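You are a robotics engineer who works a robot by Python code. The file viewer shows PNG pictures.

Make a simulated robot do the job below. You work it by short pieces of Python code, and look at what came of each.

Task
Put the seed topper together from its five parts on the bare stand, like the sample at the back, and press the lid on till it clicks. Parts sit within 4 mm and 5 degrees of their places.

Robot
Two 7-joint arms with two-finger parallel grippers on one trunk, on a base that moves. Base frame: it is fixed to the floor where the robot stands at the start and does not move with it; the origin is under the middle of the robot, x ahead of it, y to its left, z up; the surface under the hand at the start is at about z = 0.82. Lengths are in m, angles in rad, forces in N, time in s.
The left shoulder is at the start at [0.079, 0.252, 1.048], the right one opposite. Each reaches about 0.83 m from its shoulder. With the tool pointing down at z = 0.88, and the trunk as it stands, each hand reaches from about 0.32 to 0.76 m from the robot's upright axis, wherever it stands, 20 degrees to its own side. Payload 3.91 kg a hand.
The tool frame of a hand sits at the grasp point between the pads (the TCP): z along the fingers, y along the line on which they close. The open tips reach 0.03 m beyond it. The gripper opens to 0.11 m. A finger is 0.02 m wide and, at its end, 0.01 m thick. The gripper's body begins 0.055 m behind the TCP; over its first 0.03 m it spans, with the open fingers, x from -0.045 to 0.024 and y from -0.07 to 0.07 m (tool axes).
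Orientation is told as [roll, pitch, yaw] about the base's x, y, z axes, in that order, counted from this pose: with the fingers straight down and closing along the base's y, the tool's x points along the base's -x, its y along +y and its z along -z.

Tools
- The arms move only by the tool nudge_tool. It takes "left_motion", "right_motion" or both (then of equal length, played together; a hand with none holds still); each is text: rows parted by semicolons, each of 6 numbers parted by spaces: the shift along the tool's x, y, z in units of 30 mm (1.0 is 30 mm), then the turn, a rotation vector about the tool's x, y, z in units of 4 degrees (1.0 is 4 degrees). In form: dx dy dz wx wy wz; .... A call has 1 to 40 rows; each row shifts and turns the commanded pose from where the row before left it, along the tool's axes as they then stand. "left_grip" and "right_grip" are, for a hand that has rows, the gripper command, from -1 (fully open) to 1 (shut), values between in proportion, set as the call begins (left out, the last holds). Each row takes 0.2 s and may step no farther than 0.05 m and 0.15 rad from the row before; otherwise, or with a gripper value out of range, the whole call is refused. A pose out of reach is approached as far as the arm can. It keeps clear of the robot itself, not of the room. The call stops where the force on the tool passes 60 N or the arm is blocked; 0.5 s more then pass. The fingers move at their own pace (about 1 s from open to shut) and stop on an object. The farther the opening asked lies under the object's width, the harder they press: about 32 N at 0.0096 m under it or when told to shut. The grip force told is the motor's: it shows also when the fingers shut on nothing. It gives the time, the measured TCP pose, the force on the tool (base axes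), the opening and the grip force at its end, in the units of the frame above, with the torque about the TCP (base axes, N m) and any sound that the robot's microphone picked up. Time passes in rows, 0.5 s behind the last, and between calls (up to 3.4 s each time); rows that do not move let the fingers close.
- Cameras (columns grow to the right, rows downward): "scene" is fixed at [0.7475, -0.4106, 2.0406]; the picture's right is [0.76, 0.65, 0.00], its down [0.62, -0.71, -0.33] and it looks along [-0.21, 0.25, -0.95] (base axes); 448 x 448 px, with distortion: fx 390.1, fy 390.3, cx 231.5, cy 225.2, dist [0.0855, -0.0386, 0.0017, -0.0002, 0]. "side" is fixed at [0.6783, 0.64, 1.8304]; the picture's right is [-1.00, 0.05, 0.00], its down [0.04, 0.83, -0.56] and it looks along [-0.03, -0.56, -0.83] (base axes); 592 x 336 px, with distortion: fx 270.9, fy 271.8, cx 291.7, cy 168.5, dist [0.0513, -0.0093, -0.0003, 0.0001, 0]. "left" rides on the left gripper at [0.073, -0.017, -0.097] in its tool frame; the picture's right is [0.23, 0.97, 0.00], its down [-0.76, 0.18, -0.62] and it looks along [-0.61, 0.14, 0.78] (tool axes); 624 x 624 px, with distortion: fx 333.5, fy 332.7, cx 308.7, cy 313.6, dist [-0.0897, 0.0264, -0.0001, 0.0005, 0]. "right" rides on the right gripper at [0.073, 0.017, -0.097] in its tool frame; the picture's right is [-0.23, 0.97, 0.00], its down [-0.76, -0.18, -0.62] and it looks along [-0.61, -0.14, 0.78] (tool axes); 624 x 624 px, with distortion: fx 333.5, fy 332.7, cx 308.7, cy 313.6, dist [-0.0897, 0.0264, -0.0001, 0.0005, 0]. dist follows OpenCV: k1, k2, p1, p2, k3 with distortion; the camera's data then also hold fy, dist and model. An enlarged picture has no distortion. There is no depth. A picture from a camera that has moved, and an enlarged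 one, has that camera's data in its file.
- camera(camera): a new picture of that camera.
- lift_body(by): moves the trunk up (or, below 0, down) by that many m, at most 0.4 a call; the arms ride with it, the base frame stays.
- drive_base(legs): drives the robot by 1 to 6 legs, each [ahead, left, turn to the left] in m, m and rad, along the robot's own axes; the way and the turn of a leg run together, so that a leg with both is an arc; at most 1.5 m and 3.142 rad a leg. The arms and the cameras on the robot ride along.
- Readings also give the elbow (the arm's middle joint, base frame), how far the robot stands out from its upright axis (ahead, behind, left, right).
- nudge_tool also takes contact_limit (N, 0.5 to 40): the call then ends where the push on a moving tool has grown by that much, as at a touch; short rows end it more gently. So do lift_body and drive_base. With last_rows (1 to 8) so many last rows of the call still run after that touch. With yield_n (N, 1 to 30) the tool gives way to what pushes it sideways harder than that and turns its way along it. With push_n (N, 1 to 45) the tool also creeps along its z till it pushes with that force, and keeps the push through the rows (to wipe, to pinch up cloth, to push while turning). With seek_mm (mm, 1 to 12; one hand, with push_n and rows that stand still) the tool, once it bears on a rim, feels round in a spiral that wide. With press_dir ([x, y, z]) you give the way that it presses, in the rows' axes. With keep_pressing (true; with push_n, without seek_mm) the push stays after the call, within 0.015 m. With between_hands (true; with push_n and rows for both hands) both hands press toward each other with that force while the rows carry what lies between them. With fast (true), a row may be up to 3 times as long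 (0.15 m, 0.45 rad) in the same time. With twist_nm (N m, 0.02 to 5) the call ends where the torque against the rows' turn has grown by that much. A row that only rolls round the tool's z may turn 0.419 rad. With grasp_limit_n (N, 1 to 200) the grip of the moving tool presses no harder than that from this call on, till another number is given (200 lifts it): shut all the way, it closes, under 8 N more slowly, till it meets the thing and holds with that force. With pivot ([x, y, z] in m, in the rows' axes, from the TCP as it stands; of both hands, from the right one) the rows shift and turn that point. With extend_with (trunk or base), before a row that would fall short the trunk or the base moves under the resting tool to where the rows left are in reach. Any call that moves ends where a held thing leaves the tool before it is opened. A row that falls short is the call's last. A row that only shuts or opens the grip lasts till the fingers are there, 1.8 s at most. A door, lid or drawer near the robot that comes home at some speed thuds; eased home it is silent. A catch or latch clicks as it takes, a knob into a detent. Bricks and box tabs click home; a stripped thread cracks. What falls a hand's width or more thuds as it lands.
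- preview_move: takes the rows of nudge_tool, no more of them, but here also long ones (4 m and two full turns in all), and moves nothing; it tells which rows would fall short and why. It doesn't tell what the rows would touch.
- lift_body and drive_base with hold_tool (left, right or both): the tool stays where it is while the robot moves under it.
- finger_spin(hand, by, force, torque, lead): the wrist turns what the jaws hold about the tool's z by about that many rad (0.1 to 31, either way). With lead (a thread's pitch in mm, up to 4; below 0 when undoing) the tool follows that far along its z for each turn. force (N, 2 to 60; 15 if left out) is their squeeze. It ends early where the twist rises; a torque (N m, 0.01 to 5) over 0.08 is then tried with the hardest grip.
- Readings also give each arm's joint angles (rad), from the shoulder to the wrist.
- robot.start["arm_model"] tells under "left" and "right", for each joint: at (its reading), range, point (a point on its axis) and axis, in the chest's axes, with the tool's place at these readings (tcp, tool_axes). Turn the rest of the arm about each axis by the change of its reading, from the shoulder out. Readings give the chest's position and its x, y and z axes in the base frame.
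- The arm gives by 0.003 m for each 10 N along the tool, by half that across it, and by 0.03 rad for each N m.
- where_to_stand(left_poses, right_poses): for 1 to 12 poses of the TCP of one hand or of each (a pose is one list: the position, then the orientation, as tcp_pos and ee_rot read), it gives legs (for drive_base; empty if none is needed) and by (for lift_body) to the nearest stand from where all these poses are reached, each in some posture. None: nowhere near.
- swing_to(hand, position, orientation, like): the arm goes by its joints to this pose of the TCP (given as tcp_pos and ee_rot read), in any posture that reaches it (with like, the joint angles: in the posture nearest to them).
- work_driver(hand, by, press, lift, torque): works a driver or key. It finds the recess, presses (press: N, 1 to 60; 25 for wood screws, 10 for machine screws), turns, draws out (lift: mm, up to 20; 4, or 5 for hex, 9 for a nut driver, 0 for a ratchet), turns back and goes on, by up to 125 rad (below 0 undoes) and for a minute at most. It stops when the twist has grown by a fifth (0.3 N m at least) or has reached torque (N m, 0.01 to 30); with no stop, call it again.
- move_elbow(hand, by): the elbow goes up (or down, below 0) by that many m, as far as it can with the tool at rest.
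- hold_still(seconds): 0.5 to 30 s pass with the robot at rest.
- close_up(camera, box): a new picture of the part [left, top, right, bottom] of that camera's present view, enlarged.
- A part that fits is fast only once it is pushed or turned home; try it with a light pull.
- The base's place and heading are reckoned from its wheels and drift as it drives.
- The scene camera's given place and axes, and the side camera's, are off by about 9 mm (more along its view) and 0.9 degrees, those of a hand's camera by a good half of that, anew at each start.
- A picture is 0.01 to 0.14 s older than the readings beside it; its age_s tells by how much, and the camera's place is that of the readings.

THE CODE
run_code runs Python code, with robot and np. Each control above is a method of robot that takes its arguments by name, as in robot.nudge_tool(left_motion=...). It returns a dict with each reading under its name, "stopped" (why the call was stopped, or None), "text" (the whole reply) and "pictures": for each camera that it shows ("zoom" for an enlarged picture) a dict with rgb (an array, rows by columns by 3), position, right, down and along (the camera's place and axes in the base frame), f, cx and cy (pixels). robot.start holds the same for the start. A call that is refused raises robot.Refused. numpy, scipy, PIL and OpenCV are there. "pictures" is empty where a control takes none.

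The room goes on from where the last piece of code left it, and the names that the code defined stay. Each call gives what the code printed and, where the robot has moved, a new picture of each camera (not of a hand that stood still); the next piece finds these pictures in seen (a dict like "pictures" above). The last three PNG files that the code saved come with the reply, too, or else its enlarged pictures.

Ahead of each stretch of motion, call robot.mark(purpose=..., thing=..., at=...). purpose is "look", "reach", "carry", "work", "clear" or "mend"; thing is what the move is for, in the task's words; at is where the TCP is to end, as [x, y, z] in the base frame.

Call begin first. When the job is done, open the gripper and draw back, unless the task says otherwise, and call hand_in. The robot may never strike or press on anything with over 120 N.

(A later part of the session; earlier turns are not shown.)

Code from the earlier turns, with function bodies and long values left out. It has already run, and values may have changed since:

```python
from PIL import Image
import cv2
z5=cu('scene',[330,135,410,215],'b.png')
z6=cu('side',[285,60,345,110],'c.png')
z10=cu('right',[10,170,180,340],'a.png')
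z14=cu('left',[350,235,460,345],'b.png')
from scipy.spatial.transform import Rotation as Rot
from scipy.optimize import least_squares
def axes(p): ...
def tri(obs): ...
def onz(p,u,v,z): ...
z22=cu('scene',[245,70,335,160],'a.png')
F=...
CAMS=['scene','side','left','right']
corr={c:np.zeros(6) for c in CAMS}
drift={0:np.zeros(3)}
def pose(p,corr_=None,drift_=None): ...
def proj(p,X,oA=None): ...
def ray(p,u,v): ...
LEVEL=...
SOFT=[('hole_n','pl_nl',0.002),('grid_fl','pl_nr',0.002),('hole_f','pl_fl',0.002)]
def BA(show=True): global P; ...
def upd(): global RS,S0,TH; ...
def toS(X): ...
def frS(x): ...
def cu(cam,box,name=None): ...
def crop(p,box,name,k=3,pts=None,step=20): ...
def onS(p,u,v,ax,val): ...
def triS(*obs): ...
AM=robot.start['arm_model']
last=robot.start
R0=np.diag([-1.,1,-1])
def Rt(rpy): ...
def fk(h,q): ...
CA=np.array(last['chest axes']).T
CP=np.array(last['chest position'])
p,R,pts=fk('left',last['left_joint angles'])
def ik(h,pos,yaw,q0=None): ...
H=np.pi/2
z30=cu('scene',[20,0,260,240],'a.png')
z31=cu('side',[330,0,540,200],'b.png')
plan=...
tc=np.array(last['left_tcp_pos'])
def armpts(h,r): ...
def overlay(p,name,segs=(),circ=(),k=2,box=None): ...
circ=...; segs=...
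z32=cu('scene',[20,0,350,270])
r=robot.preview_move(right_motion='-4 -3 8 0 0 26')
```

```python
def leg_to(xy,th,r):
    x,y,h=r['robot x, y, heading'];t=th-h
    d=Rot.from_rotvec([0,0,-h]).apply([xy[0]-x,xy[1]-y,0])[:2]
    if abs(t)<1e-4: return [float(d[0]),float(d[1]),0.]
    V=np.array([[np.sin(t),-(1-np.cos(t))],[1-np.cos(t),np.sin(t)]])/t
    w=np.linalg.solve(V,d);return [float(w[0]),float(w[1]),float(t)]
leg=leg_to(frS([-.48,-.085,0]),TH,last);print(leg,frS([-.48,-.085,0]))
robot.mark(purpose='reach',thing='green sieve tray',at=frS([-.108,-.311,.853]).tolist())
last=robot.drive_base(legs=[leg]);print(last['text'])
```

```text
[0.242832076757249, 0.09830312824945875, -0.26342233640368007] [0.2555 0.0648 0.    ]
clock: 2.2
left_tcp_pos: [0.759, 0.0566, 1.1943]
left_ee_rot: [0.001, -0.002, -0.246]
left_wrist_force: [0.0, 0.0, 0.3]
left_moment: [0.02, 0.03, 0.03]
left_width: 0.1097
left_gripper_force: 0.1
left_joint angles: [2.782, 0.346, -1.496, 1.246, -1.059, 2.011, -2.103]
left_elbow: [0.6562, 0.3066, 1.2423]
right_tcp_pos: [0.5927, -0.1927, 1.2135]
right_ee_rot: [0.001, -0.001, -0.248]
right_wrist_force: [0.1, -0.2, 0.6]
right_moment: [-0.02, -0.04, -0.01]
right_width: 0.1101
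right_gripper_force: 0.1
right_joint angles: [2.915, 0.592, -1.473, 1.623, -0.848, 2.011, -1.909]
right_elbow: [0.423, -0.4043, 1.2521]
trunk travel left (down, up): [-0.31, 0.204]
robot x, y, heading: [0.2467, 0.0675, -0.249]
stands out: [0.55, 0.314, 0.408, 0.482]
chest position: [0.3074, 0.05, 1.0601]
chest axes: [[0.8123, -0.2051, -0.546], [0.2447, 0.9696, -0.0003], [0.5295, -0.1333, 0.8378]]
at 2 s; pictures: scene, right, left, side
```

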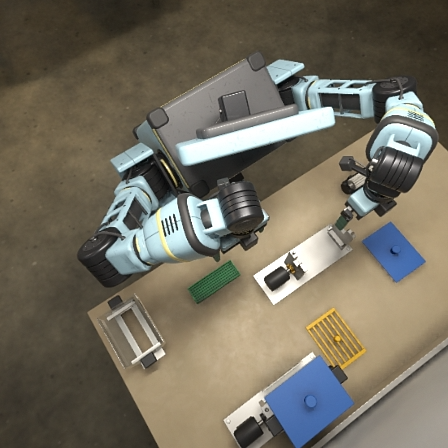

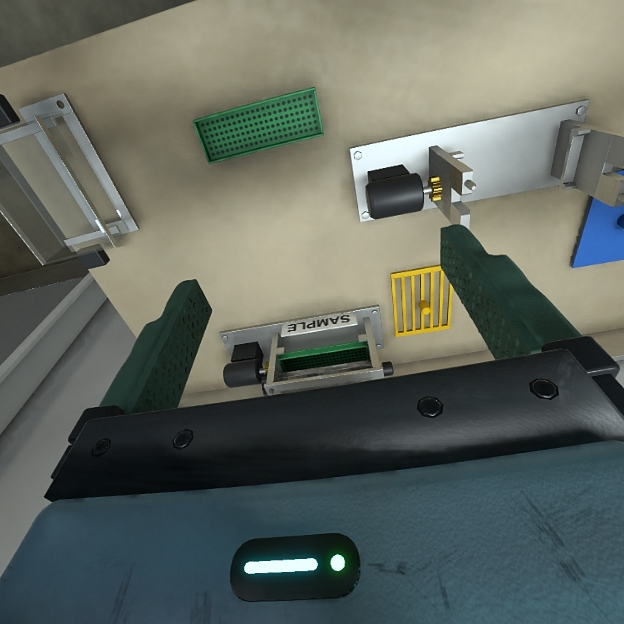

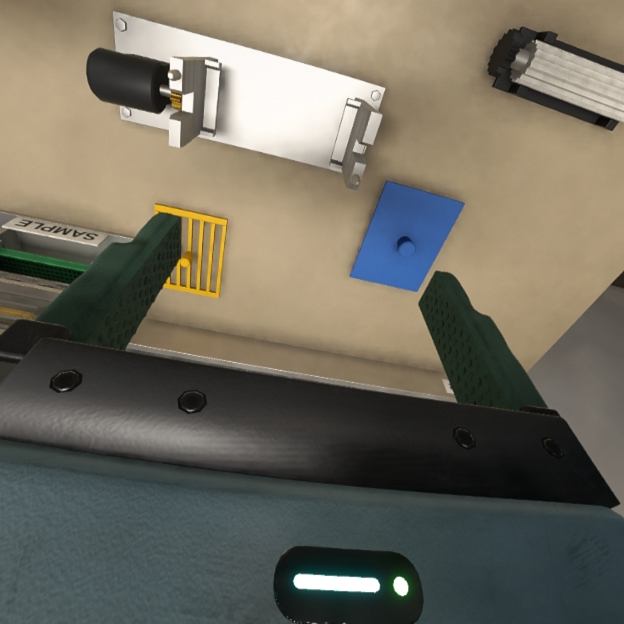

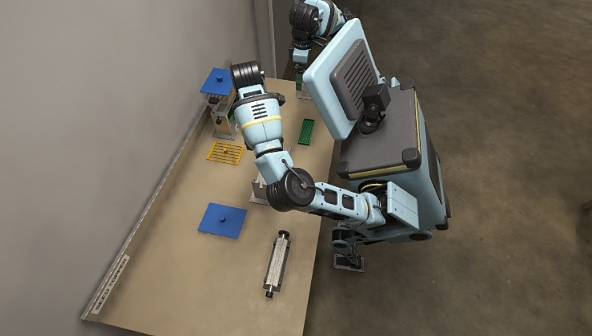

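```python
ST=1;drift[1]=np.zeros(3);SH=1
for i in range(1,33): globals()['z%d'%i]['sh']=0
shot={}
def cu(cam,box,name=None):
    r=robot.close_up(camera=cam,box=[float(b) for b in box])
    p=r['pictures']['zoom'];p['cam']=cam;p['st']=ST;p['sh']=SH
    if name: Image.fromarray(p['rgb']).save(name)
    return p
def full(cam):
    p=robot.camera(camera=cam)['pictures'][cam];p['cam']=cam;p['st']=ST;p['sh']=SH;return p
def pose(p,corr_=None,drift_=None,shot_=None):
    c=(corr_ or corr)[p['cam']]+(shot_ or shot).get((p['cam'],p['sh']),0)
    if '_A' not in p: p['_A']=axes(p)
    A=p['_A']; o=np.array(p['position'])+A@c[:3]; A=A@Rot.from_rotvec(c[3:]).as_matrix()
    if p['cam'] in('left','right') and p['st']>0:
        d=(drift_ or drift)[p['st']];Rz=Rot.from_rotvec([0,0,d[2]]).as_matrix()
        o=Rz@o+[d[0],d[1],0];A=Rz@A
    return o,A
def rawpx(p,X):
    o,A=pose(p);q=(np.asarray(X)-o)@A
    if q[2]<=0.01: return np.array([-999,-999.])
    K=np.array([[p['f'],0,p['cx']],[0,p['fy'],p['cy']],[0,0,1]])
    return cv2.projectPoints(q.reshape(1,3),np.zeros(3),np.zeros(3),K,np.array(p['dist']))[0].ravel()
def zoomat(cam,X,w=None,pf=None,name=None):
    pf=pf or full(cam);Hh,W=pf['rgb'].shape[:2];c=rawpx(pf,X)
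    if not(0<c[0]<W and 0<c[1]<Hh): return None
    w=w or W/6;h=w*Hh/W
    l=np.clip(c[0]-w/2,0,W-w);t=np.clip(c[1]-h/2,0,Hh-h)
    return cu(cam,[l,t,l+w,t+h],name)
def mosaic(cam,pts,name,half=40,T=200,nc=5,w=None):
    if not isinstance(pts,dict): pts={n:P[n] for n in pts}
    pf=full(cam);tiles=[];M={}
    for n,X in pts.items():
        p=zoomat(cam,X,w,pf)
        if p is None: continue
        c=proj(p,X);k=T/(2*half);i=len(tiles)
        im=cv2.warpAffine(p['rgb'],np.array([[k,0,T/2-k*c[0]],[0,k,T/2-k*c[1]]]),(T,T),flags=cv2.INTER_CUBIC)
        m=T//2
        for a,b in[((m-16,m),(m-8,m)),((m+8,m),(m+16,m)),((m,m-16),(m,m-8)),((m,m+8),(m,m+16))]: cv2.line(im,a,b,(255,0,0),1)
        im[m,m]=(255,0,0);cv2.putText(im,n,(3,13),0,.45,(255,0,255),1);im[0]=0;im[:,0]=0
        tiles.append(im);M[n]=(p,c,k,np.array([(i%nc)*T+m,(i//nc)*T+m]))
    while len(tiles)%nc: tiles.append(np.zeros((T,T,3),np.uint8))
    Image.fromarray(np.vstack([np.hstack(tiles[i:i+nc]) for i in range(0,len(tiles),nc)])).save(name)
    return M
def mobs(M,n,x,y):
    p,c,k,m=M[n];u=c+(np.array([x,y])-m)/k;return (p,float(u[0]),float(u[1]))
def madd(M,**kw):
    for n,(x,y) in kw.items(): F.setdefault(n,[]).append(mobs(M,n,x,y))
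def BA(show=False):
    global P
    names=list(F);sts=[s for s in drift if s>0]
    shs=sorted({(p['cam'],p['sh']) for n in F for p,_,_ in F[n] if p['cam'] in('left','right')})
    x0=np.concatenate([corr[c] for c in CAMS]+[drift[s] for s in sts]+[shot.get(s,np.zeros(6)) for s in shs]+[P[n] if n in P else tri(F[n])[0] for n in names])
    k1=24+3*len(sts);k0=k1+6*len(shs)
    obs=[(i,p,u,v) for i,n in enumerate(names) for p,u,v in F[n]]
    keys={};
    for i,p,u,v in obs: keys.setdefault((p['cam'],p['sh'] if p['cam'] in('left','right') else 0),p)
    kl=list(keys);ki=np.array([kl.index((p['cam'],p['sh'] if p['cam'] in('left','right') else 0)) for i,p,u,v in obs]);pi=np.array([o[0] for o in obs])
    nuv=np.array([[(u-p['cx'])/p['f'],(v-p['cy'])/p['f']] for i,p,u,v in obs]);ff=np.array([o[1]['f'] for o in obs])
    def un(x):
        return {c:x[6*i:6*i+6] for i,c in enumerate(CAMS)},{0:np.zeros(3),**{s:x[24+3*i:27+3*i] for i,s in enumerate(sts)}},{s:x[k1+6*i:k1+6*i+6] for i,s in enumerate(shs)},{n:x[k0+3*i:k0+3*i+3] for i,n in enumerate(names)}
    def res(x):
        c,d,sh,Pp=un(x);ps=[pose(keys[k],c,d,sh) for k in kl]
        O=np.array([a[0] for a in ps])[ki];A=np.array([a[1] for a in ps])[ki];D=x[k0:].reshape(-1,3)[pi]-O
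        q=np.einsum('ni,nij->nj',D,A);s=np.hypot(0.7/ff,0.0002/q[:,2])
        r=list(((q[:,:2]/q[:,2:]-nuv)/s[:,None]).ravel())
        for k in CAMS:
            s=1 if k in('scene','side') else 0.55
            r+=list(c[k][:3]/(np.array([.005,.005,.008])*s))+list(c[k][3:]/(0.009*s))
        for s in sts: r+=list(d[s]/[.02,.02,.03])
        for s in shs: r+=list(sh[s]/([.0008]*3+[.0012]*3))
        for g in LEVEL:
            zz=np.array([Pp[n][2] for n in g]);r+=list((zz-zz.mean())/0.0003)
        for a,b,s in SOFT: r.append((Pp[a][2]-Pp[b][2])/s)
        for e in EXTRA: r+=list(e(c,d,sh,Pp))
        return np.array(r)
    s=least_squares(res,x0,loss='soft_l1',f_scale=2,x_scale=0.01)
    c,d,sh,P=un(s.x);corr.update(c);drift.update(d);shot.update(sh);upd()
    cov=np.linalg.inv(s.jac.T@s.jac);sd=un(np.sqrt(np.diag(cov)))
    for k in CAMS: print(k,(c[k]*1000).round(1),'+-',(sd[0][k]*1000).round(1))
    for k in sts: print('drift',k,d[k],sd[1][k])
    for k in shs:
        if k[1]>=SH-1: print('shot',k,(sh[k]*1000).round(1))
    rr=s.fun[:2*len(obs)].reshape(-1,2)
    print('rms',rr.std().round(2),'S0',S0,np.degrees(TH).round(2),'pin z',P['pin_r'][2].round(4),sd[3]['pin_r'],[(names[o[0]],o[1]['cam'],o[1]['sh'],e.round(1).tolist()) for o,e in zip(obs,rr) if abs(e).max()>2.3])
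    if show:
      for n in names: print(n,(toS(P[n])*1000).round(1))
EXTRA=[]
LEVEL.append(['cr_nr','cr_fr','cr_fl','cr_nl'])
BA()
Mr=mosaic('right',['bolt_nr','bolt_fr','bolt_nl','pl_nr','pl_fr','pl_nl','pin_r','hole_n','hole_f','grid_nr','grid_fl','grid_knob','tray_nr','tray_nl','tray_fl','tray_fr','lid_fr'],'a.png',half=60)
Ml=mosaic('left',['bolt_nr','bolt_fr','bolt_nl','pl_nr','pl_fr','pl_nl','pin_r','pin_l','grid_nl','grid_nr','grid_fl','grid_knob','lid_nr','lid_nl','lid_fl','lid_fr','lid_knob','cr_nr','cr_fr','cr_fl'],'b.png',half=60)
```

```text
scene [ 7.4 -0.3  3.8 11.3  6.2  4.7] +- [3.4 3.3 5.2 2.4 2.5 2.9]
side [ 1.5  1.3 -1.  -2.8  0.3 -3.3] +- [3.3 3.2 5.2 1.9 2.4 2.8]
left [-1.4  1.   1.3 -3.8 -2.4 -2.2] +- [2.2 2.1 2.8 3.1 3.3 2.8]
right [-1.2 -1.3 -3.9 -2.6 -2.4  0.9] +- [2.2 2.2 2.8 2.6 2.7 2.7]
drift 1 [ 0.  0. -0.] [0.02 0.02 0.03]
shot ('left', 0) [-0.1  0.1  0.  -0.2 -0.1 -0.1]
shot ('right', 0) [-0.1 -0.1 -0.1 -0.1 -0.1  0.1]
rms 0.77 S0 [0.7416 0.021  0.    ] -15.22 pin z 0.9695 [0.0029 0.0022 0.0034] [('hop_nl', 'side', 0, [-2.7, -4.7]), ('hop_fl', 'side', 0, [2.5, -0.6]), ('grid_nl', 'side', 0, [-1.7, 2.6])]
at 2 s; pictures: a.png, b.png
```

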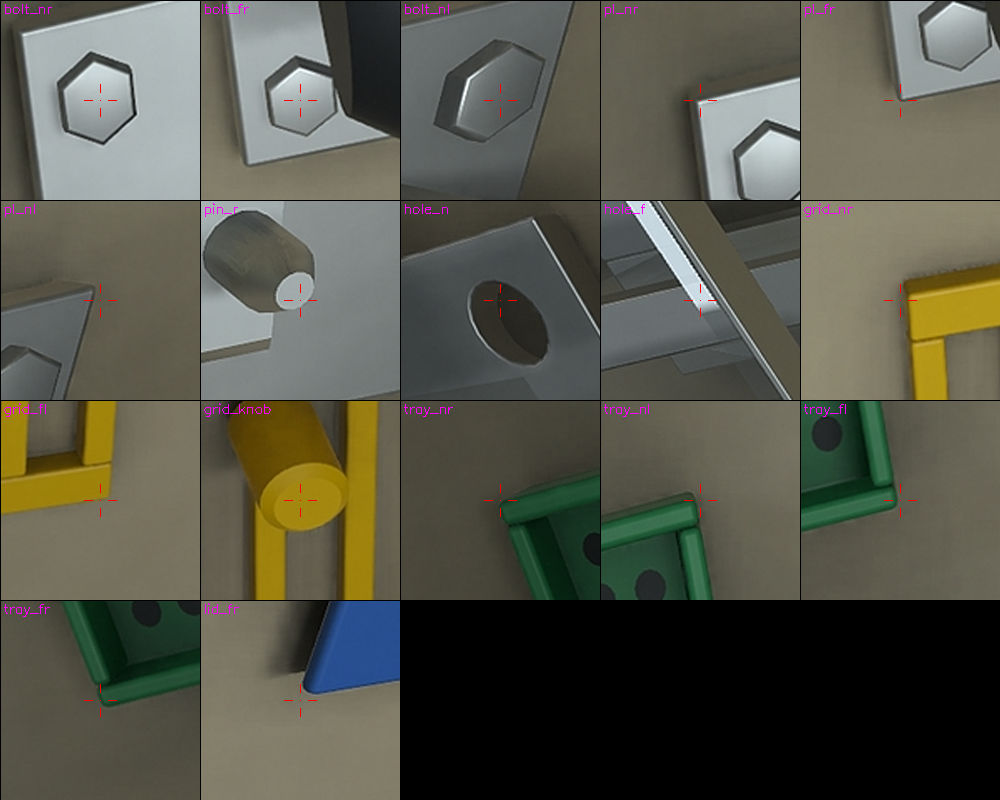

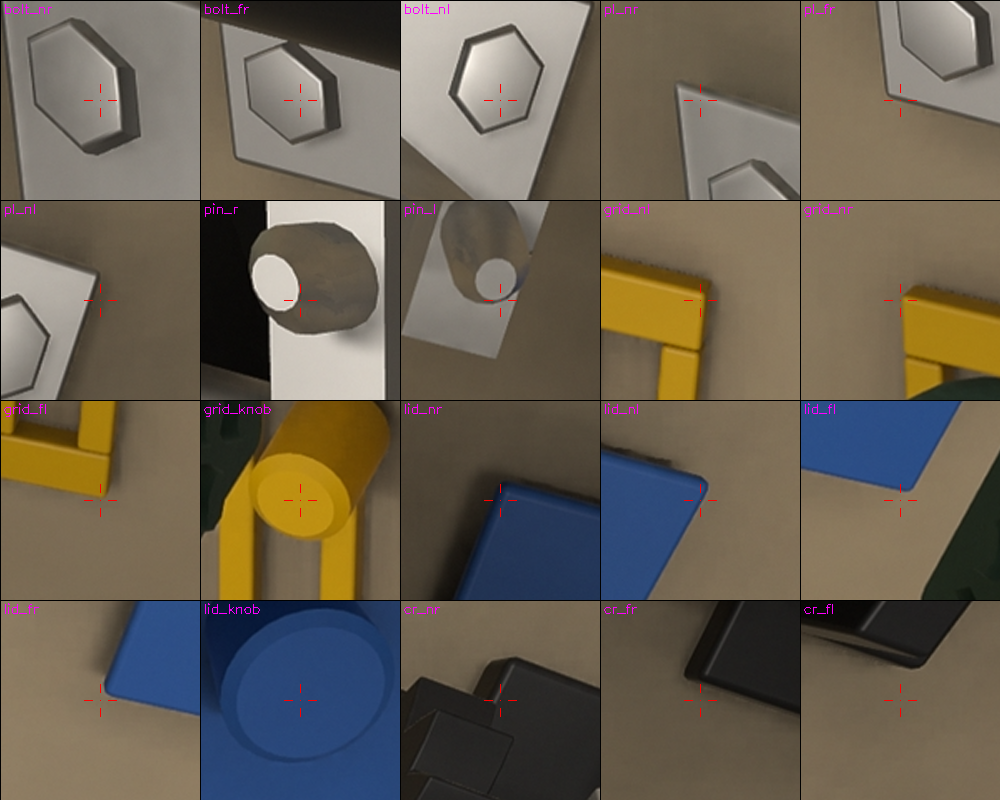

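```python
F['hop_nl'][1]=(z6,404,193.5);F['hop_fl'][1]=(z6,194,164.5)
F['hop_nl'][2]=(z10,369.5,215.5)
madd(Mr,bolt_nr=(99,99),bolt_fr=(302,100),bolt_nl=(502,93),pl_nr=(697,101),pl_fr=(901,101),pl_nl=(95,290),pin_r=(295,290),hole_n=(509,323),grid_nr=(907,295),grid_fl=(110,497),grid_knob=(304,499),tray_nr=(499,503),tray_nl=(697,499),tray_fl=(899,506),tray_fr=(102,708),lid_fr=(307,695))
madd(Ml,bolt_nr=(75,82),bolt_fr=(285,94),bolt_nl=(499,79),pl_nr=(676,82),pl_fr=(887,95),pl_nl=(100,274),pin_r=(275,283),pin_l=(496,279),grid_nl=(706,293),grid_nr=(902,297),grid_fl=(106,497),grid_knob=(295,499),lid_nr=(503,485),lid_nl=(711,484),lid_fl=(911,493),lid_fr=(104,694),lid_knob=(311,690))
BA()
fr1=cu('right',[140,260,244,364]);fr2=cu('right',[415,210,519,314])
fl1=cu('left',[105,200,209,304]);fl2=cu('left',[395,255,499,359])
crop(fr1,[0,0,624,624],'a.png',1,step=50);crop(fr2,[0,0,624,624],'b.png',1,step=50)
Image.fromarray(np.hstack([fr1['rgb'],fr2['rgb']])).point(lambda v:255*(v/255)**.6).save('a.png')
Image.fromarray(np.hstack([fl1['rgb'],fl2['rgb']])).point(lambda v:255*(v/255)**.6).save('b.png')
zs=cu('right',[210,250,410,450],'c.png')
```

```text
scene [ 6.4 -2.1  3.9  9.4  7.4  5.3] +- [3.2 3.2 5.2 2.1 2.2 2.9]
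side [ 1.1  1.2 -1.1 -2.7  0.  -2.4] +- [3.2 3.  5.1 1.7 2.3 2.7]
left [-0.8 -0.4  2.4 -6.6 -4.2 -2.7] +- [2.  1.9 2.8 1.9 2.5 2.5]
right [-1.6  0.3 -3.7 -0.2 -2.6  0.2] +- [2.2 2.  2.8 1.8 2.3 2.5]
drift 1 [ 0.0018  0.0046 -0.0056] [0.0017 0.0016 0.0014]
shot ('left', 0) [-0.3  0.3 -0.5 -0.4 -0.2 -0.1]
shot ('left', 1) [ 0.2 -0.3  0.6  0.1 -0.  -0. ]
shot ('right', 0) [ 0.1 -0.  -0.  -0.2  0.3  0.3]
shot ('right', 1) [-0.2  0.  -0.1  0.2 -0.4 -0.3]
rms 0.68 S0 [0.7422 0.0207 0.    ] -15.28 pin z 0.9694 [0.0028 0.0022 0.0034] [('grid_nl', 'side', 0, [-1.7, 4.3])]
at 2 s; pictures: a.png, b.png, c.png
```

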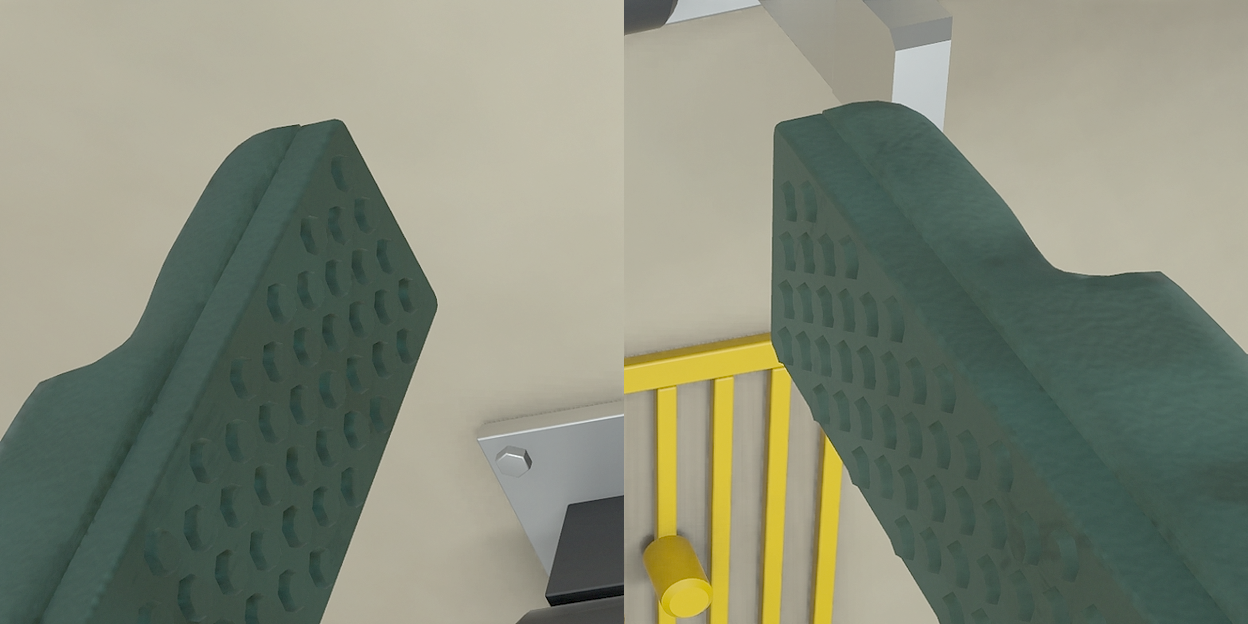

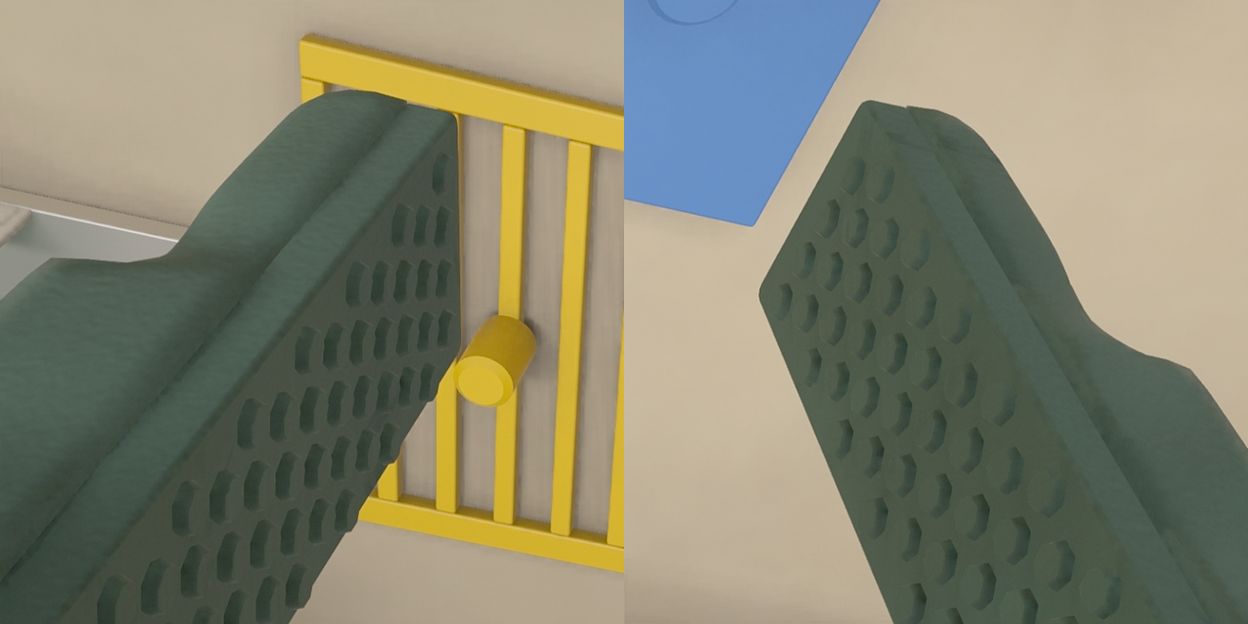

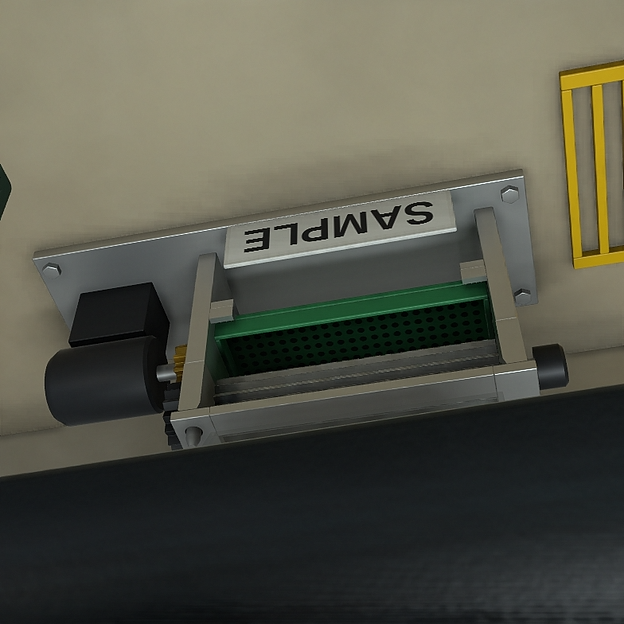

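```python
MOUNT={}
for h,p in(('right',fr1),('left',fl1)):
    R=Rt(last[h+'_ee_rot']);print(h,R.T@(p['position']-np.array(last[h+'_tcp_pos'])),(R.T@axes(p)).T)
    p0=robot.start['pictures'][h];R1=Rt(robot.start[h+'_ee_rot']);print(h,R1.T@(p0['position']-np.array(robot.start[h+'_tcp_pos'])),(R1.T@axes(p0)).T)
    MOUNT[h]=((R.T@(p['position']-np.array(last[h+'_tcp_pos']))+R1.T@(p0['position']-np.array(robot.start[h+'_tcp_pos'])))/2,Rot.from_matrix([R.T@axes(p),R1.T@axes(p0)]).mean().as_matrix())
def camtool(h,c=None):
    c=(c or corr)[h];o,A=MOUNT[h];return o+A@c[:3],A@Rot.from_rotvec(c[3:]).as_matrix()
def ontool(p,u,v,ax,val):
    o,A=camtool(p['cam']);d=A@np.array([(u-p['cx'])/p['f'],(v-p['cy'])/p['f'],1]);return o+d*(val-o[ax])/d[ax]
TIPS=[(fr1,341,117,1,-1),(fr1,440,304,-1,-1),(fr2,151,122,1,1),(fr2,148,350,-1,1),(fl1,458,114,1,-1),(fl1,460,354,-1,-1),(fl2,240,97,1,1),(fl2,133,295,-1,1)]
for p,u,v,a,b in TIPS: print(p['cam'],a,b,ontool(p,u,v,2,.03)*1000)
EXTRA=[lambda c,d,sh,Pp:np.concatenate([(proj(p,[a*.01,b*.055,.03],camtool(p['cam'],c))-[u,v])/p['f']*.14/.0005 for p,u,v,a,b in TIPS])]
F['grid_nl'].pop(1)
BA(True)
for p,u,v,a,b in TIPS: print(p['cam'],a,b,ontool(p,u,v,2,.03)*1000)
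```

```text
right [ 0.0735  0.0159 -0.0945] [[-0.2263  0.974   0.002 ]
 [-0.7624 -0.1759 -0.6227]
 [-0.6062 -0.1425  0.7824]]
right [ 0.073   0.0154 -0.0961] [[-0.2277  0.9737  0.0027]
 [-0.7614 -0.1764 -0.6238]
 [-0.6069 -0.1441  0.7816]]
left [ 0.0723 -0.0174 -0.0995] [[ 0.2262  0.9741  0.0019]
 [-0.7621  0.1782 -0.6224]
 [-0.6066  0.1393  0.7827]]
left [ 0.0715 -0.0168 -0.0963] [[ 0.2279  0.9737  0.0006]
 [-0.7607  0.1785 -0.624 ]
 [-0.6077  0.1417  0.7814]]
right 1 -1 [  7.8139 -55.1275  30.    ]
right -1 -1 [-11.3992 -55.0995  30.    ]
right 1 1 [ 8.2033 54.2579 30.    ]
right -1 1 [-11.3812  54.3194  30.    ]
left 1 -1 [  8.4897 -56.3081  30.    ]
left -1 -1 [-11.1111 -56.4054  30.    ]
left 1 1 [ 8.7471 53.6924 30.    ]
left -1 1 [-10.7297  53.8852  30.    ]
scene [ 5.9 -3.   1.5  9.5  7.1  6.6] +- [2.5 2.5 3.1 2.1 2.1 2.1]
side [ 1.1  2.6 -3.6 -2.4  0.9 -1.4] +- [2.4 2.1 3.3 1.6 2.  2.1]
left [ 0.8 -1.   1.8 -6.2 -5.1 -1.7] +- [0.4 0.4 0.6 1.9 2.2 1.8]
right [-1.4 -0.9 -5.5  0.2 -3.5  1. ] +- [0.4 0.4 0.6 1.7 1.9 1.8]
drift 1 [ 0.0021  0.0037 -0.0055] [0.0012 0.0014 0.0014]
shot ('left', 0) [-0.3  0.3 -0.7 -0.4 -0.3 -0.1]
shot ('left', 1) [ 0.1 -0.4  0.5  0.1 -0.  -0.1]
shot ('right', 0) [ 0.1 -0.   0.1 -0.2  0.3  0.3]
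shot ('right', 1) [-0.1 -0.   0.1  0.2 -0.5 -0.3]
rms 0.61 S0 [0.7416 0.0212 0.    ] -15.35 pin z 0.9687 [0.0014 0.0009 0.0013] []
bolt_nr [ -44.3 -190.3  828.5]
bolt_fr [  44.  -190.5  828.4]
bolt_nl [-44.2 105.1 828.7]
bolt_fl [ 44.3 105.3 828.5]
pl_nr [ -54.5 -199.7  824.7]
pl_fr [  54.6 -199.8  824.8]
pl_nl [-54.4 114.6 824.7]
pl_fl [ 54.2 115.2 824.7]
pin_r [-24.1 -88.1 968.7]
pin_l [ 24.1  88.1 968.7]
hole_n [-196.5 -558.9  823. ]
hole_f [ -19.6 -605.3  822.9]
hop_nr [-186.6 -641.6  927.7]
hop_fr [ -28.7 -640.   927.7]
hop_nl [-187.8 -523.5  927.6]
hop_fl [ -30.  -521.7  927.6]
grid_nl [162.2 -51.8 821.9]
grid_nr [ 161.7 -159.7  822. ]
grid_fl [311.6 -52.5 822.2]
grid_knob [ 236.  -106.2  847.3]
tray_nr [-135.4 -392.5  833.5]
tray_nl [-136.1 -230.9  833.3]
tray_fl [ -80.4 -230.7  833.2]
tray_fr [ -79.5 -392.8  833.3]
lid_nr [ 48.9 155.4 827.6]
lid_nl [ 49.2 277.2 827.6]
lid_fl [211.  276.7 827.8]
lid_fr [210.5 155.  827.6]
lid_knob [129.7 216.  851.9]
cr_nr [-149.7  240.4  823.2]
cr_fr [-91.4 241.1 823.3]
cr_fl [-90.7 420.6 823.2]
cr_nl [-149.7  420.7  823.3]
right 1 -1 [  9.6264 -54.9394  30.    ]
right -1 -1 [ -9.6678 -54.9312  30.    ]
right 1 1 [ 9.8841 54.937  30.    ]
right -1 1 [-9.7811 54.971  30.    ]
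left 1 -1 [  9.7392 -55.069   30.    ]
left -1 -1 [ -9.8728 -55.1912  30.    ]
left 1 1 [ 9.8608 55.0018 30.    ]
left -1 1 [-9.6235 55.165  30.    ]
at 2 s; pictures: none, as the robot has not moved
```

```python
for h,s in(('right',1),('left',-1)):
    rr=np.array([-.2275*s,.9738,0]);al=np.array([-.607,-.1418*s,.782]);al-=rr*(al@rr);rr/=np.linalg.norm(rr);al/=np.linalg.norm(al)
    MOUNT[h]=(np.array([.073,.017*s,-.097]),np.stack([rr,np.cross(al,rr),al],1))
BA(True)
def Dm():
    d=drift[ST];return Rot.from_rotvec([0,0,d[2]]).as_matrix(),np.array([d[0],d[1],0])
def S2B(x):
    Rz,t=Dm();return Rz.T@(frS(np.array(x)/1000)-t)
def B2S(X):
    Rz,t=Dm();return toS(Rz@np.array(X)+t)*1000
def RS2B(yaw,roll=0,pitch=0): return Dm()[0].T@RS@Rt([0,0,np.radians(yaw)]) if not(roll or pitch) else Dm()[0].T@RS@Rot.from_rotvec(np.radians([roll,pitch,0])).as_matrix()@Rt([0,0,np.radians(yaw)])
def angS(R):
    # tilt about u, tilt about v, yaw (deg) of a tool rotation given in the S frame
    M=R@R0.T;z=M[:,2];t=np.array([-z[1],z[0],0]);M2=Rot.from_rotvec(-t).as_matrix()@M
    return np.degrees([t[0],t[1],np.arctan2(M2[1,0],M2[0,0])]).round(2)
def campose(h):
    p=full(h);o,A=MOUNT[h];R=axes(p)@A.T;return np.array(p['position'])-R@o,R
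def state(hs=('left','right')):
    for h in hs:
        X,R=campose(h);Rz=Dm()[0]
        print(h,'cmd',B2S(CMD[h][0]).round(1),angS(RS.T@Rz@CMD[h][1]),'| read',B2S(last[h+'_tcp_pos']).round(1),angS(RS.T@Rz@Rt(last[h+'_ee_rot'])),'| cam',B2S(X).round(1),angS(RS.T@Rz@R))
        print('   F',(RS.T@np.array(last[h+'_wrist_force'])).round(1),'M',(RS.T@np.array(last[h+'_moment'])).round(2),'w',last[h+'_width'],last[h+'_gripper_force'],'q',last[h+'_joint angles'],'elbow',B2S(last[h+'_elbow']).round(0))
    print('stopped:',last['stopped'],'chest',last['chest position'],{k:v for k,v in last.items() if k not in robot.start})
CMD={}
for h in('left','right'):
    X,R=campose(h);CMD[h]=((X+np.array(last[h+'_tcp_pos']))/2,Rot.from_matrix([R,Rt(last[h+'_ee_rot'])]).mean().as_matrix())
def path(h,way,n,blend=0.03,ease=True):
    # way: list of (S position mm, yaw deg[, tilt u, tilt v]); corners are rounded
    Ps=[CMD[h][0]]+[S2B(w[0]) for w in way];Rs=[CMD[h][1]]+[RS2B(*w[1:]) for w in way]
    rv=[Rot.from_matrix(R@Rs[0].T).as_rotvec() for R in Rs]
    Q=np.hstack([Ps,rv]);W=np.array([1,1,1,.2,.2,.2])
    L=np.r_[0,np.cumsum(np.linalg.norm(np.diff(Q,axis=0)*W,axis=1)+1e-9)]
    f=lambda s:np.stack([np.interp(s,L,Q[:,i]) for i in range(6)],-1)
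    t=(np.arange(n)+.5)/n;v=np.minimum(1,np.minimum(t,1-t)/.2+.15) if ease else np.ones(n)
    out=[]
    for s in np.cumsum(v)/v.sum()*L[-1]:
        b=max(0,min(blend,s,L[-1]-s));q=f(np.linspace(s-b,s+b,21)).mean(0)
        out.append((q[:3],Rot.from_rotvec(q[3:]).as_matrix()@Rs[0]))
    return out
def rows(h,ps):
    X,R=CMD[h];o=[]
    for X2,R2 in ps:
        o.append(np.r_[R.T@(X2-X)/.03,np.degrees(Rot.from_matrix(R.T@R2).as_rotvec())/4]);X,R=X2,R2
    o=np.array(o);assert np.linalg.norm(o[:,:3],axis=1).max()*.03<.05 and np.radians(np.linalg.norm(o[:,3:],axis=1).max()*4)<.15,'step too long'
    return '; '.join(' '.join('%.5f'%a for a in r) for r in o)
def G(w): return float(1-2*w/110)
def go(left=None,right=None,preview=False,**kw):
    global last,SH
    a={}
    if left: a['left_motion']=rows('left',left)
    if right: a['right_motion']=rows('right',right)
    t=robot.preview_move(**a)['text']
    if preview or 'every row is in reach' not in t:
        print('PREVIEW',t)
        if not kw.pop('anyway',False): return False
    kw.pop('anyway',None)
    last=robot.nudge_tool(**a,**kw);SH+=1
    if left: CMD['left']=left[-1]
    if right: CMD['right']=right[-1]
    state([h for h,p in(('left',left),('right',right)) if p]);return True
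def mark(purpose,thing,x): robot.mark(purpose=purpose,thing=thing,at=S2B(x).round(4).tolist())
state()
TC=toS(np.mean([P[n] for n in LEVEL[6]],0))*1000;RC=toS(np.mean([P[n] for n in LEVEL[8]],0))*1000;print(TC,RC)
pr=path('right',[((TC[0],TC[1],950),-90),((TC[0],TC[1],905),-90)],18)
pl=path('left',[((-100,290,1040),65),((RC[0],RC[1],970),90),((RC[0],RC[1],935),90)],18,blend=.05)
go(pl,pr,preview=True)
```

```text
scene [ 4.6 -0.8 -1.9  9.6  8.1  7. ] +- [2.5 2.4 3.1 2.  2.1 2.1]
side [-0.4  2.8 -6.4 -2.8  0.8 -0.6] +- [2.4 2.1 3.3 1.6 2.  2.1]
left [ 0.2  0.2  2.2 -6.1 -5.2 -0.9] +- [0.4 0.4 0.6 1.9 2.2 1.8]
right [-3.1 -1.8 -4.6 -0.3 -3.4  1.8] +- [0.4 0.4 0.6 1.8 1.9 1.8]
drift 1 [ 0.0033  0.0035 -0.0054] [0.0012 0.0014 0.0014]
shot ('left', 0) [-0.3 -0.2 -0.5 -0.  -0.2 -0. ]
shot ('left', 1) [ 0.2 -1.1  0.7  0.1 -0.1 -0.1]
shot ('right', 0) [ 0.3  0.4 -0.1 -0.5  0.4  0.3]
shot ('right', 1) [-0.   0.6 -0.2  0.2 -0.4 -0.1]
rms 0.61 S0 [0.7436 0.0204 0.    ] -15.39 pin z 0.9668 [0.0014 0.0009 0.0013] []
bolt_nr [ -44.5 -191.1  826. ]
bolt_fr [  44.2 -191.3  826. ]
bolt_nl [-44.4 105.7 826.2]
bolt_fl [ 44.4 105.8 826. ]
pl_nr [ -54.8 -200.5  822.2]
pl_fr [  54.8 -200.6  822.3]
pl_nl [-54.7 115.2 822.2]
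pl_fl [ 54.4 115.8 822.2]
pin_r [-24.2 -88.5 966.8]
pin_l [ 24.2  88.5 966.9]
hole_n [-197.3 -561.1  820.2]
hole_f [ -19.6 -607.7  820.2]
hop_nr [-187.3 -644.2  925.4]
hop_fr [ -28.8 -642.7  925.3]
hop_nl [-188.6 -525.8  925.2]
hop_fl [ -30.2 -524.   925.2]
grid_nl [162.8 -51.9 819.5]
grid_nr [ 162.4 -160.4  819.6]
grid_fl [313.  -52.6 819.8]
grid_knob [ 237.  -106.6  845. ]
tray_nr [-136.  -394.1  830.9]
tray_nl [-136.7 -231.9  830.7]
tray_fl [ -80.7 -231.7  830.6]
tray_fr [ -79.8 -394.4  830.6]
lid_nr [ 49.1 156.2 825.2]
lid_nl [ 49.4 278.5 825.2]
lid_fl [211.9 278.1 825.4]
lid_fr [211.4 155.8 825.3]
lid_knob [130.2 217.  849.7]
cr_nr [-150.4  241.6  820.9]
cr_fr [-91.9 242.2 821. ]
cr_fl [-91.1 422.6 820.9]
cr_nl [-150.4  422.6  820.9]
left cmd [   9.2   39.  1195.5] [-0.   -0.1   0.95] | read [   8.9   39.3 1194.3] [ 0.06 -0.11  0.99] | cam [   9.5   38.7 1196.7] [-0.06 -0.08  0.91]
   F [0.  0.  0.3] M [0.01 0.03 0.03] w 0.1097 0.1 q [2.782, 0.346, -1.496, 1.246, -1.059, 2.011, -2.103] elbow [-155.  254. 1242.]
right cmd [ -87.1 -245.2 1212.2] [ 0.01 -0.02  0.91] | read [ -86.8 -244.6 1213.5] [ 0.06 -0.06  0.87] | cam [ -87.4 -245.8 1210.9] [-0.05  0.01  0.94]
   F [ 0.1 -0.2  0.6] M [-0.01 -0.04 -0.01] w 0.1101 0.1 q [2.915, 0.592, -1.473, 1.623, -0.848, 2.011, -1.909] elbow [-196. -493. 1252.]
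stopped: None chest [0.3074, 0.05, 1.0601] {}
[-108.3001 -313.0175  830.7053] [-120.9453  332.2653  820.9033]
PREVIEW every row is in reach
at 2 s; pictures: scene, side
```

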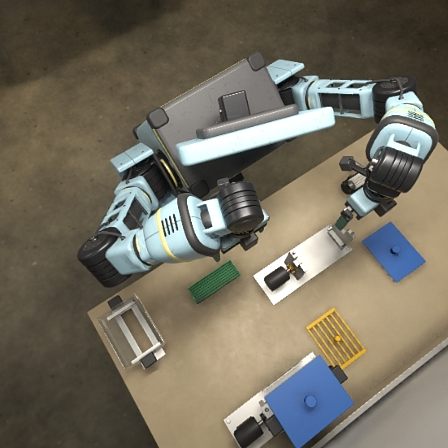

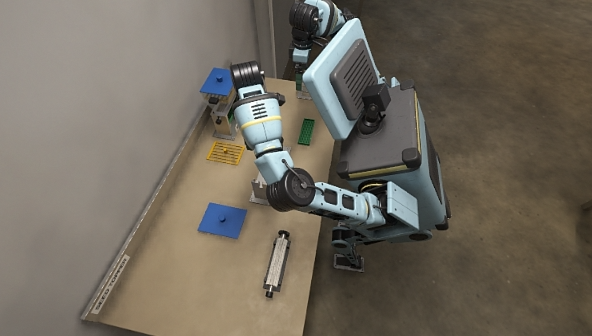

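```python
mark('reach','green sieve tray (right hand), roller (left hand)',(TC[0],TC[1],850))
go(pl,pr,left_grip=G(70),right_grip=G(80))
Mr=mosaic('right',['tray_nr','tray_nl','tray_fl','tray_fr','hole_n','hole_f','hop_nl','hop_fl','hop_nr','hop_fr'],'a.png',half=80)
Ml=mosaic('left',['cr_nr','cr_fr','cr_fl','cr_nl','lid_nl','lid_fl','lid_knob'],'b.png',half=80)
```

```text
left cmd [-120.9  332.3  935. ] [ 0. -0. 90.] | read [-121.5  331.3  937.8] [-0.11  0.06 89.97] | cam [-121.3  332.2  937.6] [-0.09 -0.   90.01]
   F [-1.  -0.6 -1. ] M [0.04 0.   0.01] w 0.0699 0.0 q [2.557, 1.518, -1.723, 2.204, -1.4, 1.763, -0.885] elbow [-374.  499. 1065.]
right cmd [-108.3 -313.   905. ] [  0.   0. -90.] | read [-108.4 -313.2  903.6] [  0.29   0.06 -90.06] | cam [-108.5 -314.9  903.7] [  0.19  -0.03 -90.02]
   F [0.5 0.5 0.5] M [ 0.06  0.02 -0.03] w 0.0799 0.0 q [2.498, 1.031, -1.791, 2.356, -1.386, 1.503, -0.257] elbow [-211. -604. 1104.]
stopped: None chest [0.3072, 0.0499, 1.0598] {"left joints allow a turn about the tool's z of": [2.094, -3.84], "right joints allow a turn about the tool's z of": [3.316, -2.618]}
at 6 s; pictures: scene, right, left, side, a.png, b.png
```

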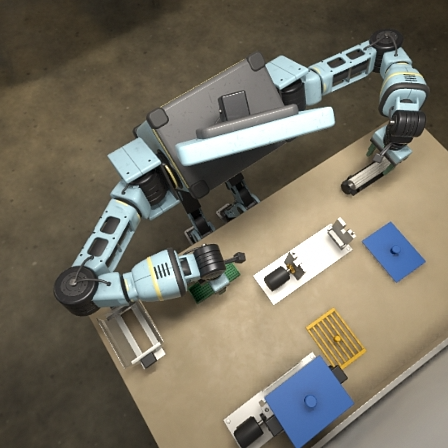

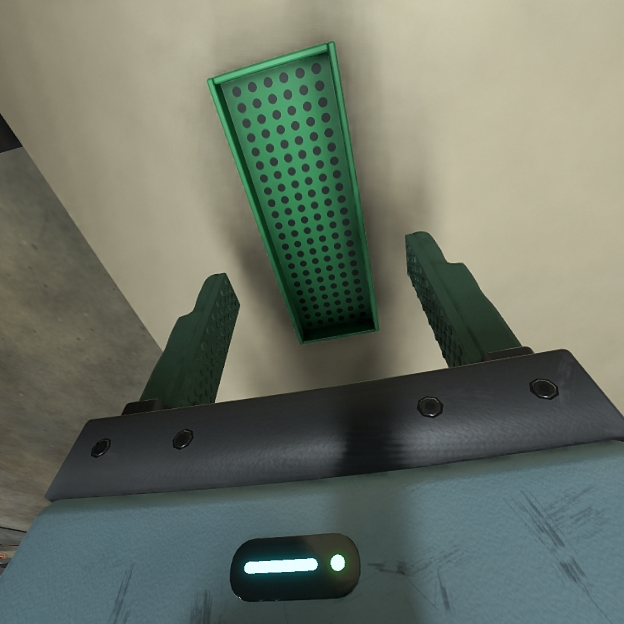

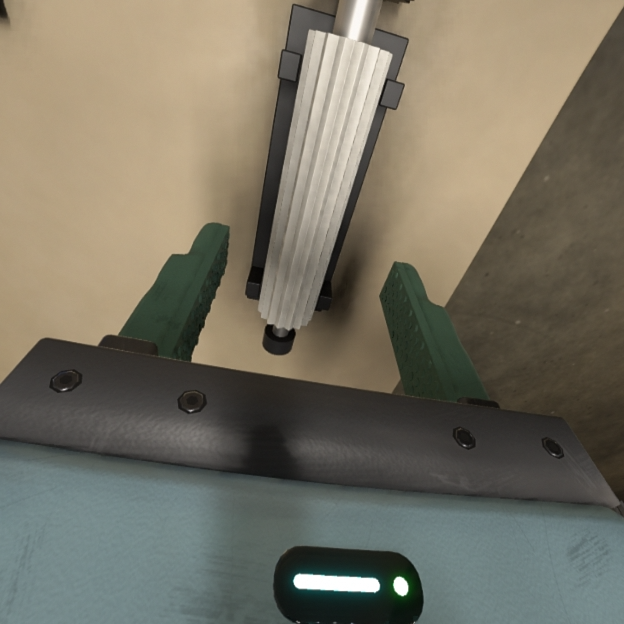

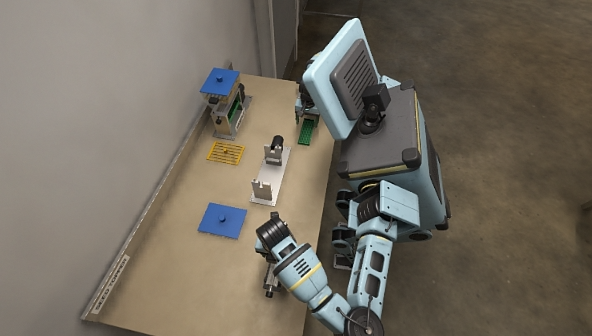

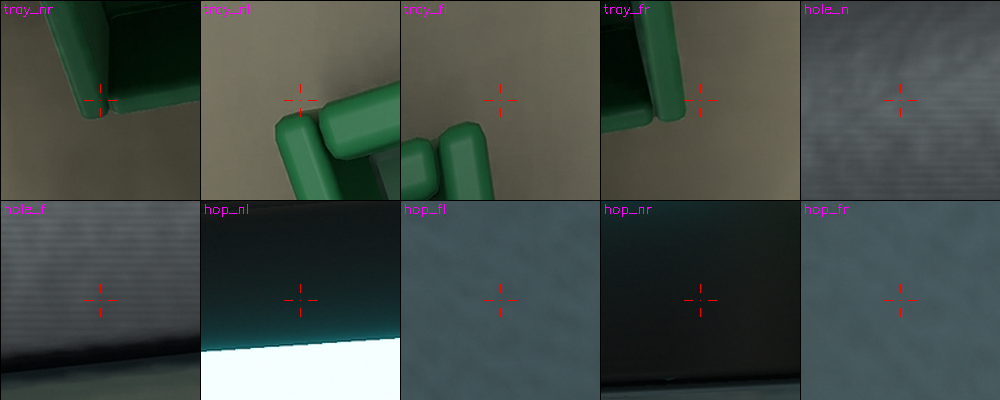

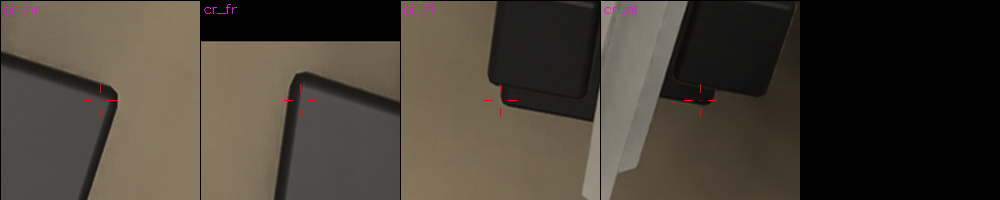

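```python
madd(Mr,tray_nr=(84,121),tray_nl=(273,125),tray_fl=(485,123),tray_fr=(686,120))
madd(Ml,cr_nr=(119,92),cr_fr=(294,71),cr_fl=(501,105),cr_nl=(711,107))
BA(True)
TC=toS(np.mean([P[n] for n in LEVEL[6]],0))*1000;RC=toS(np.mean([P[n] for n in LEVEL[8]],0))*1000;print(TC,RC)
a1=cu('left',[280,0,420,140]);a2=cu('left',[230,260,334,364])
def cyl(c,r,v0,v1,col=(255,0,0),n=24):
    s=[]
    for v in(v0,v1):
        q=[frS(np.array([c[0]+r*np.cos(a),c[1]+v,c[2]+r*np.sin(a)])/1000) for a in np.linspace(0,2*np.pi,n+1)]
        s+=[(q[i],q[i+1],col) for i in range(n)]
    return s
print('roller face',triS((z5,125,279),(z14,221,286)),'gear',triS((z5,87,302),(z14,140,248)))
c=np.array([RC[0],RC[1],RC[2]+19.5])
sg=cyl(c,20,-80,80)+cyl(c,13,99,113,(0,255,0))+cyl(c,22,-109,-100,(0,255,0))
overlay(a1,'a.png',sg,k=1);overlay(a2,'b.png',sg,k=1);overlay(z5,'c.png',sg,k=2)
```

```text
scene [ 4.8 -0.9 -0.1 10.3  7.7  7.6] +- [2.4 2.3 1.9 1.8 1.9 1.7]
side [-0.3  1.7 -4.1 -2.7  1.5 -0.4] +- [2.2 1.9 1.9 1.5 1.8 1.7]
left [ 0.4  0.3  1.9 -5.5 -6.  -0.5] +- [0.4 0.4 0.6 1.7 1.8 1.4]
right [-3.1 -1.8 -5.  -0.1 -3.4  2.2] +- [0.4 0.4 0.6 1.6 1.6 1.4]
drift 1 [ 0.0031  0.0033 -0.0052] [0.001  0.0012 0.0013]
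shot ('left', 1) [-0.1 -1.3  0.3  0.3 -0.1 -0.1]
shot ('left', 2) [ 0.  -0.6  0.3  0.2 -0.1  0.1]
shot ('right', 1) [-0.1  0.6 -0.5  0.4 -0.6  0.1]
shot ('right', 2) [ 0.3 -0.9 -0.1  0.2  0.4 -0.1]
rms 0.63 S0 [0.7425 0.0201 0.    ] -15.42 pin z 0.968 [0.001  0.0009 0.0008] [('tray_nr', 'right', 0, [0.1, -2.3]), ('cr_fr', 'scene', 0, [1.1, 2.8])]
bolt_nr [ -44.5 -190.7  827.8]
bolt_fr [  44.  -190.9  827.7]
bolt_nl [-44.4 105.4 828. ]
bolt_fl [ 44.2 105.5 827.8]
pl_nr [ -54.7 -200.1  824. ]
pl_fr [  54.5 -200.1  824.1]
pl_nl [-54.6 114.8 824. ]
pl_fl [ 54.1 115.4 824. ]
pin_r [-24.1 -88.3 968. ]
pin_l [ 24.1  88.3 968.1]
hole_n [-196.8 -559.6  822.1]
hole_f [ -19.7 -606.   822. ]
hop_nr [-186.8 -642.6  926.8]
hop_fr [ -28.7 -641.1  926.7]
hop_nl [-188.1 -524.4  926.7]
hop_fl [ -30.1 -522.6  926.6]
grid_nl [162.3 -51.9 821.3]
grid_nr [ 161.8 -160.   821.3]
grid_fl [311.9 -52.5 821.5]
grid_knob [ 236.3 -106.3  846.6]
tray_nr [-135.8 -393.1  832.8]
tray_nl [-136.5 -231.4  832.6]
tray_fl [ -80.4 -231.2  832.4]
tray_fr [ -79.7 -393.4  832.4]
lid_nr [ 48.8 155.7 827. ]
lid_nl [ 49.1 277.7 827. ]
lid_fl [211.1 277.1 827.2]
lid_fr [210.6 155.2 827.1]
lid_knob [129.7 216.3 851.3]
cr_nr [-150.2  240.9  822.9]
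cr_fr [-90.8 241.  823.1]
cr_fl [-90.8 421.2 823. ]
cr_nl [-150.4  421.3  823. ]
[-108.1095 -312.2501  832.536 ] [-120.5673  331.0924  822.9799]
roller face (array([-120.2,  250.4,  842.6]), [0.1, 0.1]) gear (array([-120.8,  220.5,  845.1]), [0.1, 0.1])
at 6 s; pictures: a.png, b.png, c.png
```

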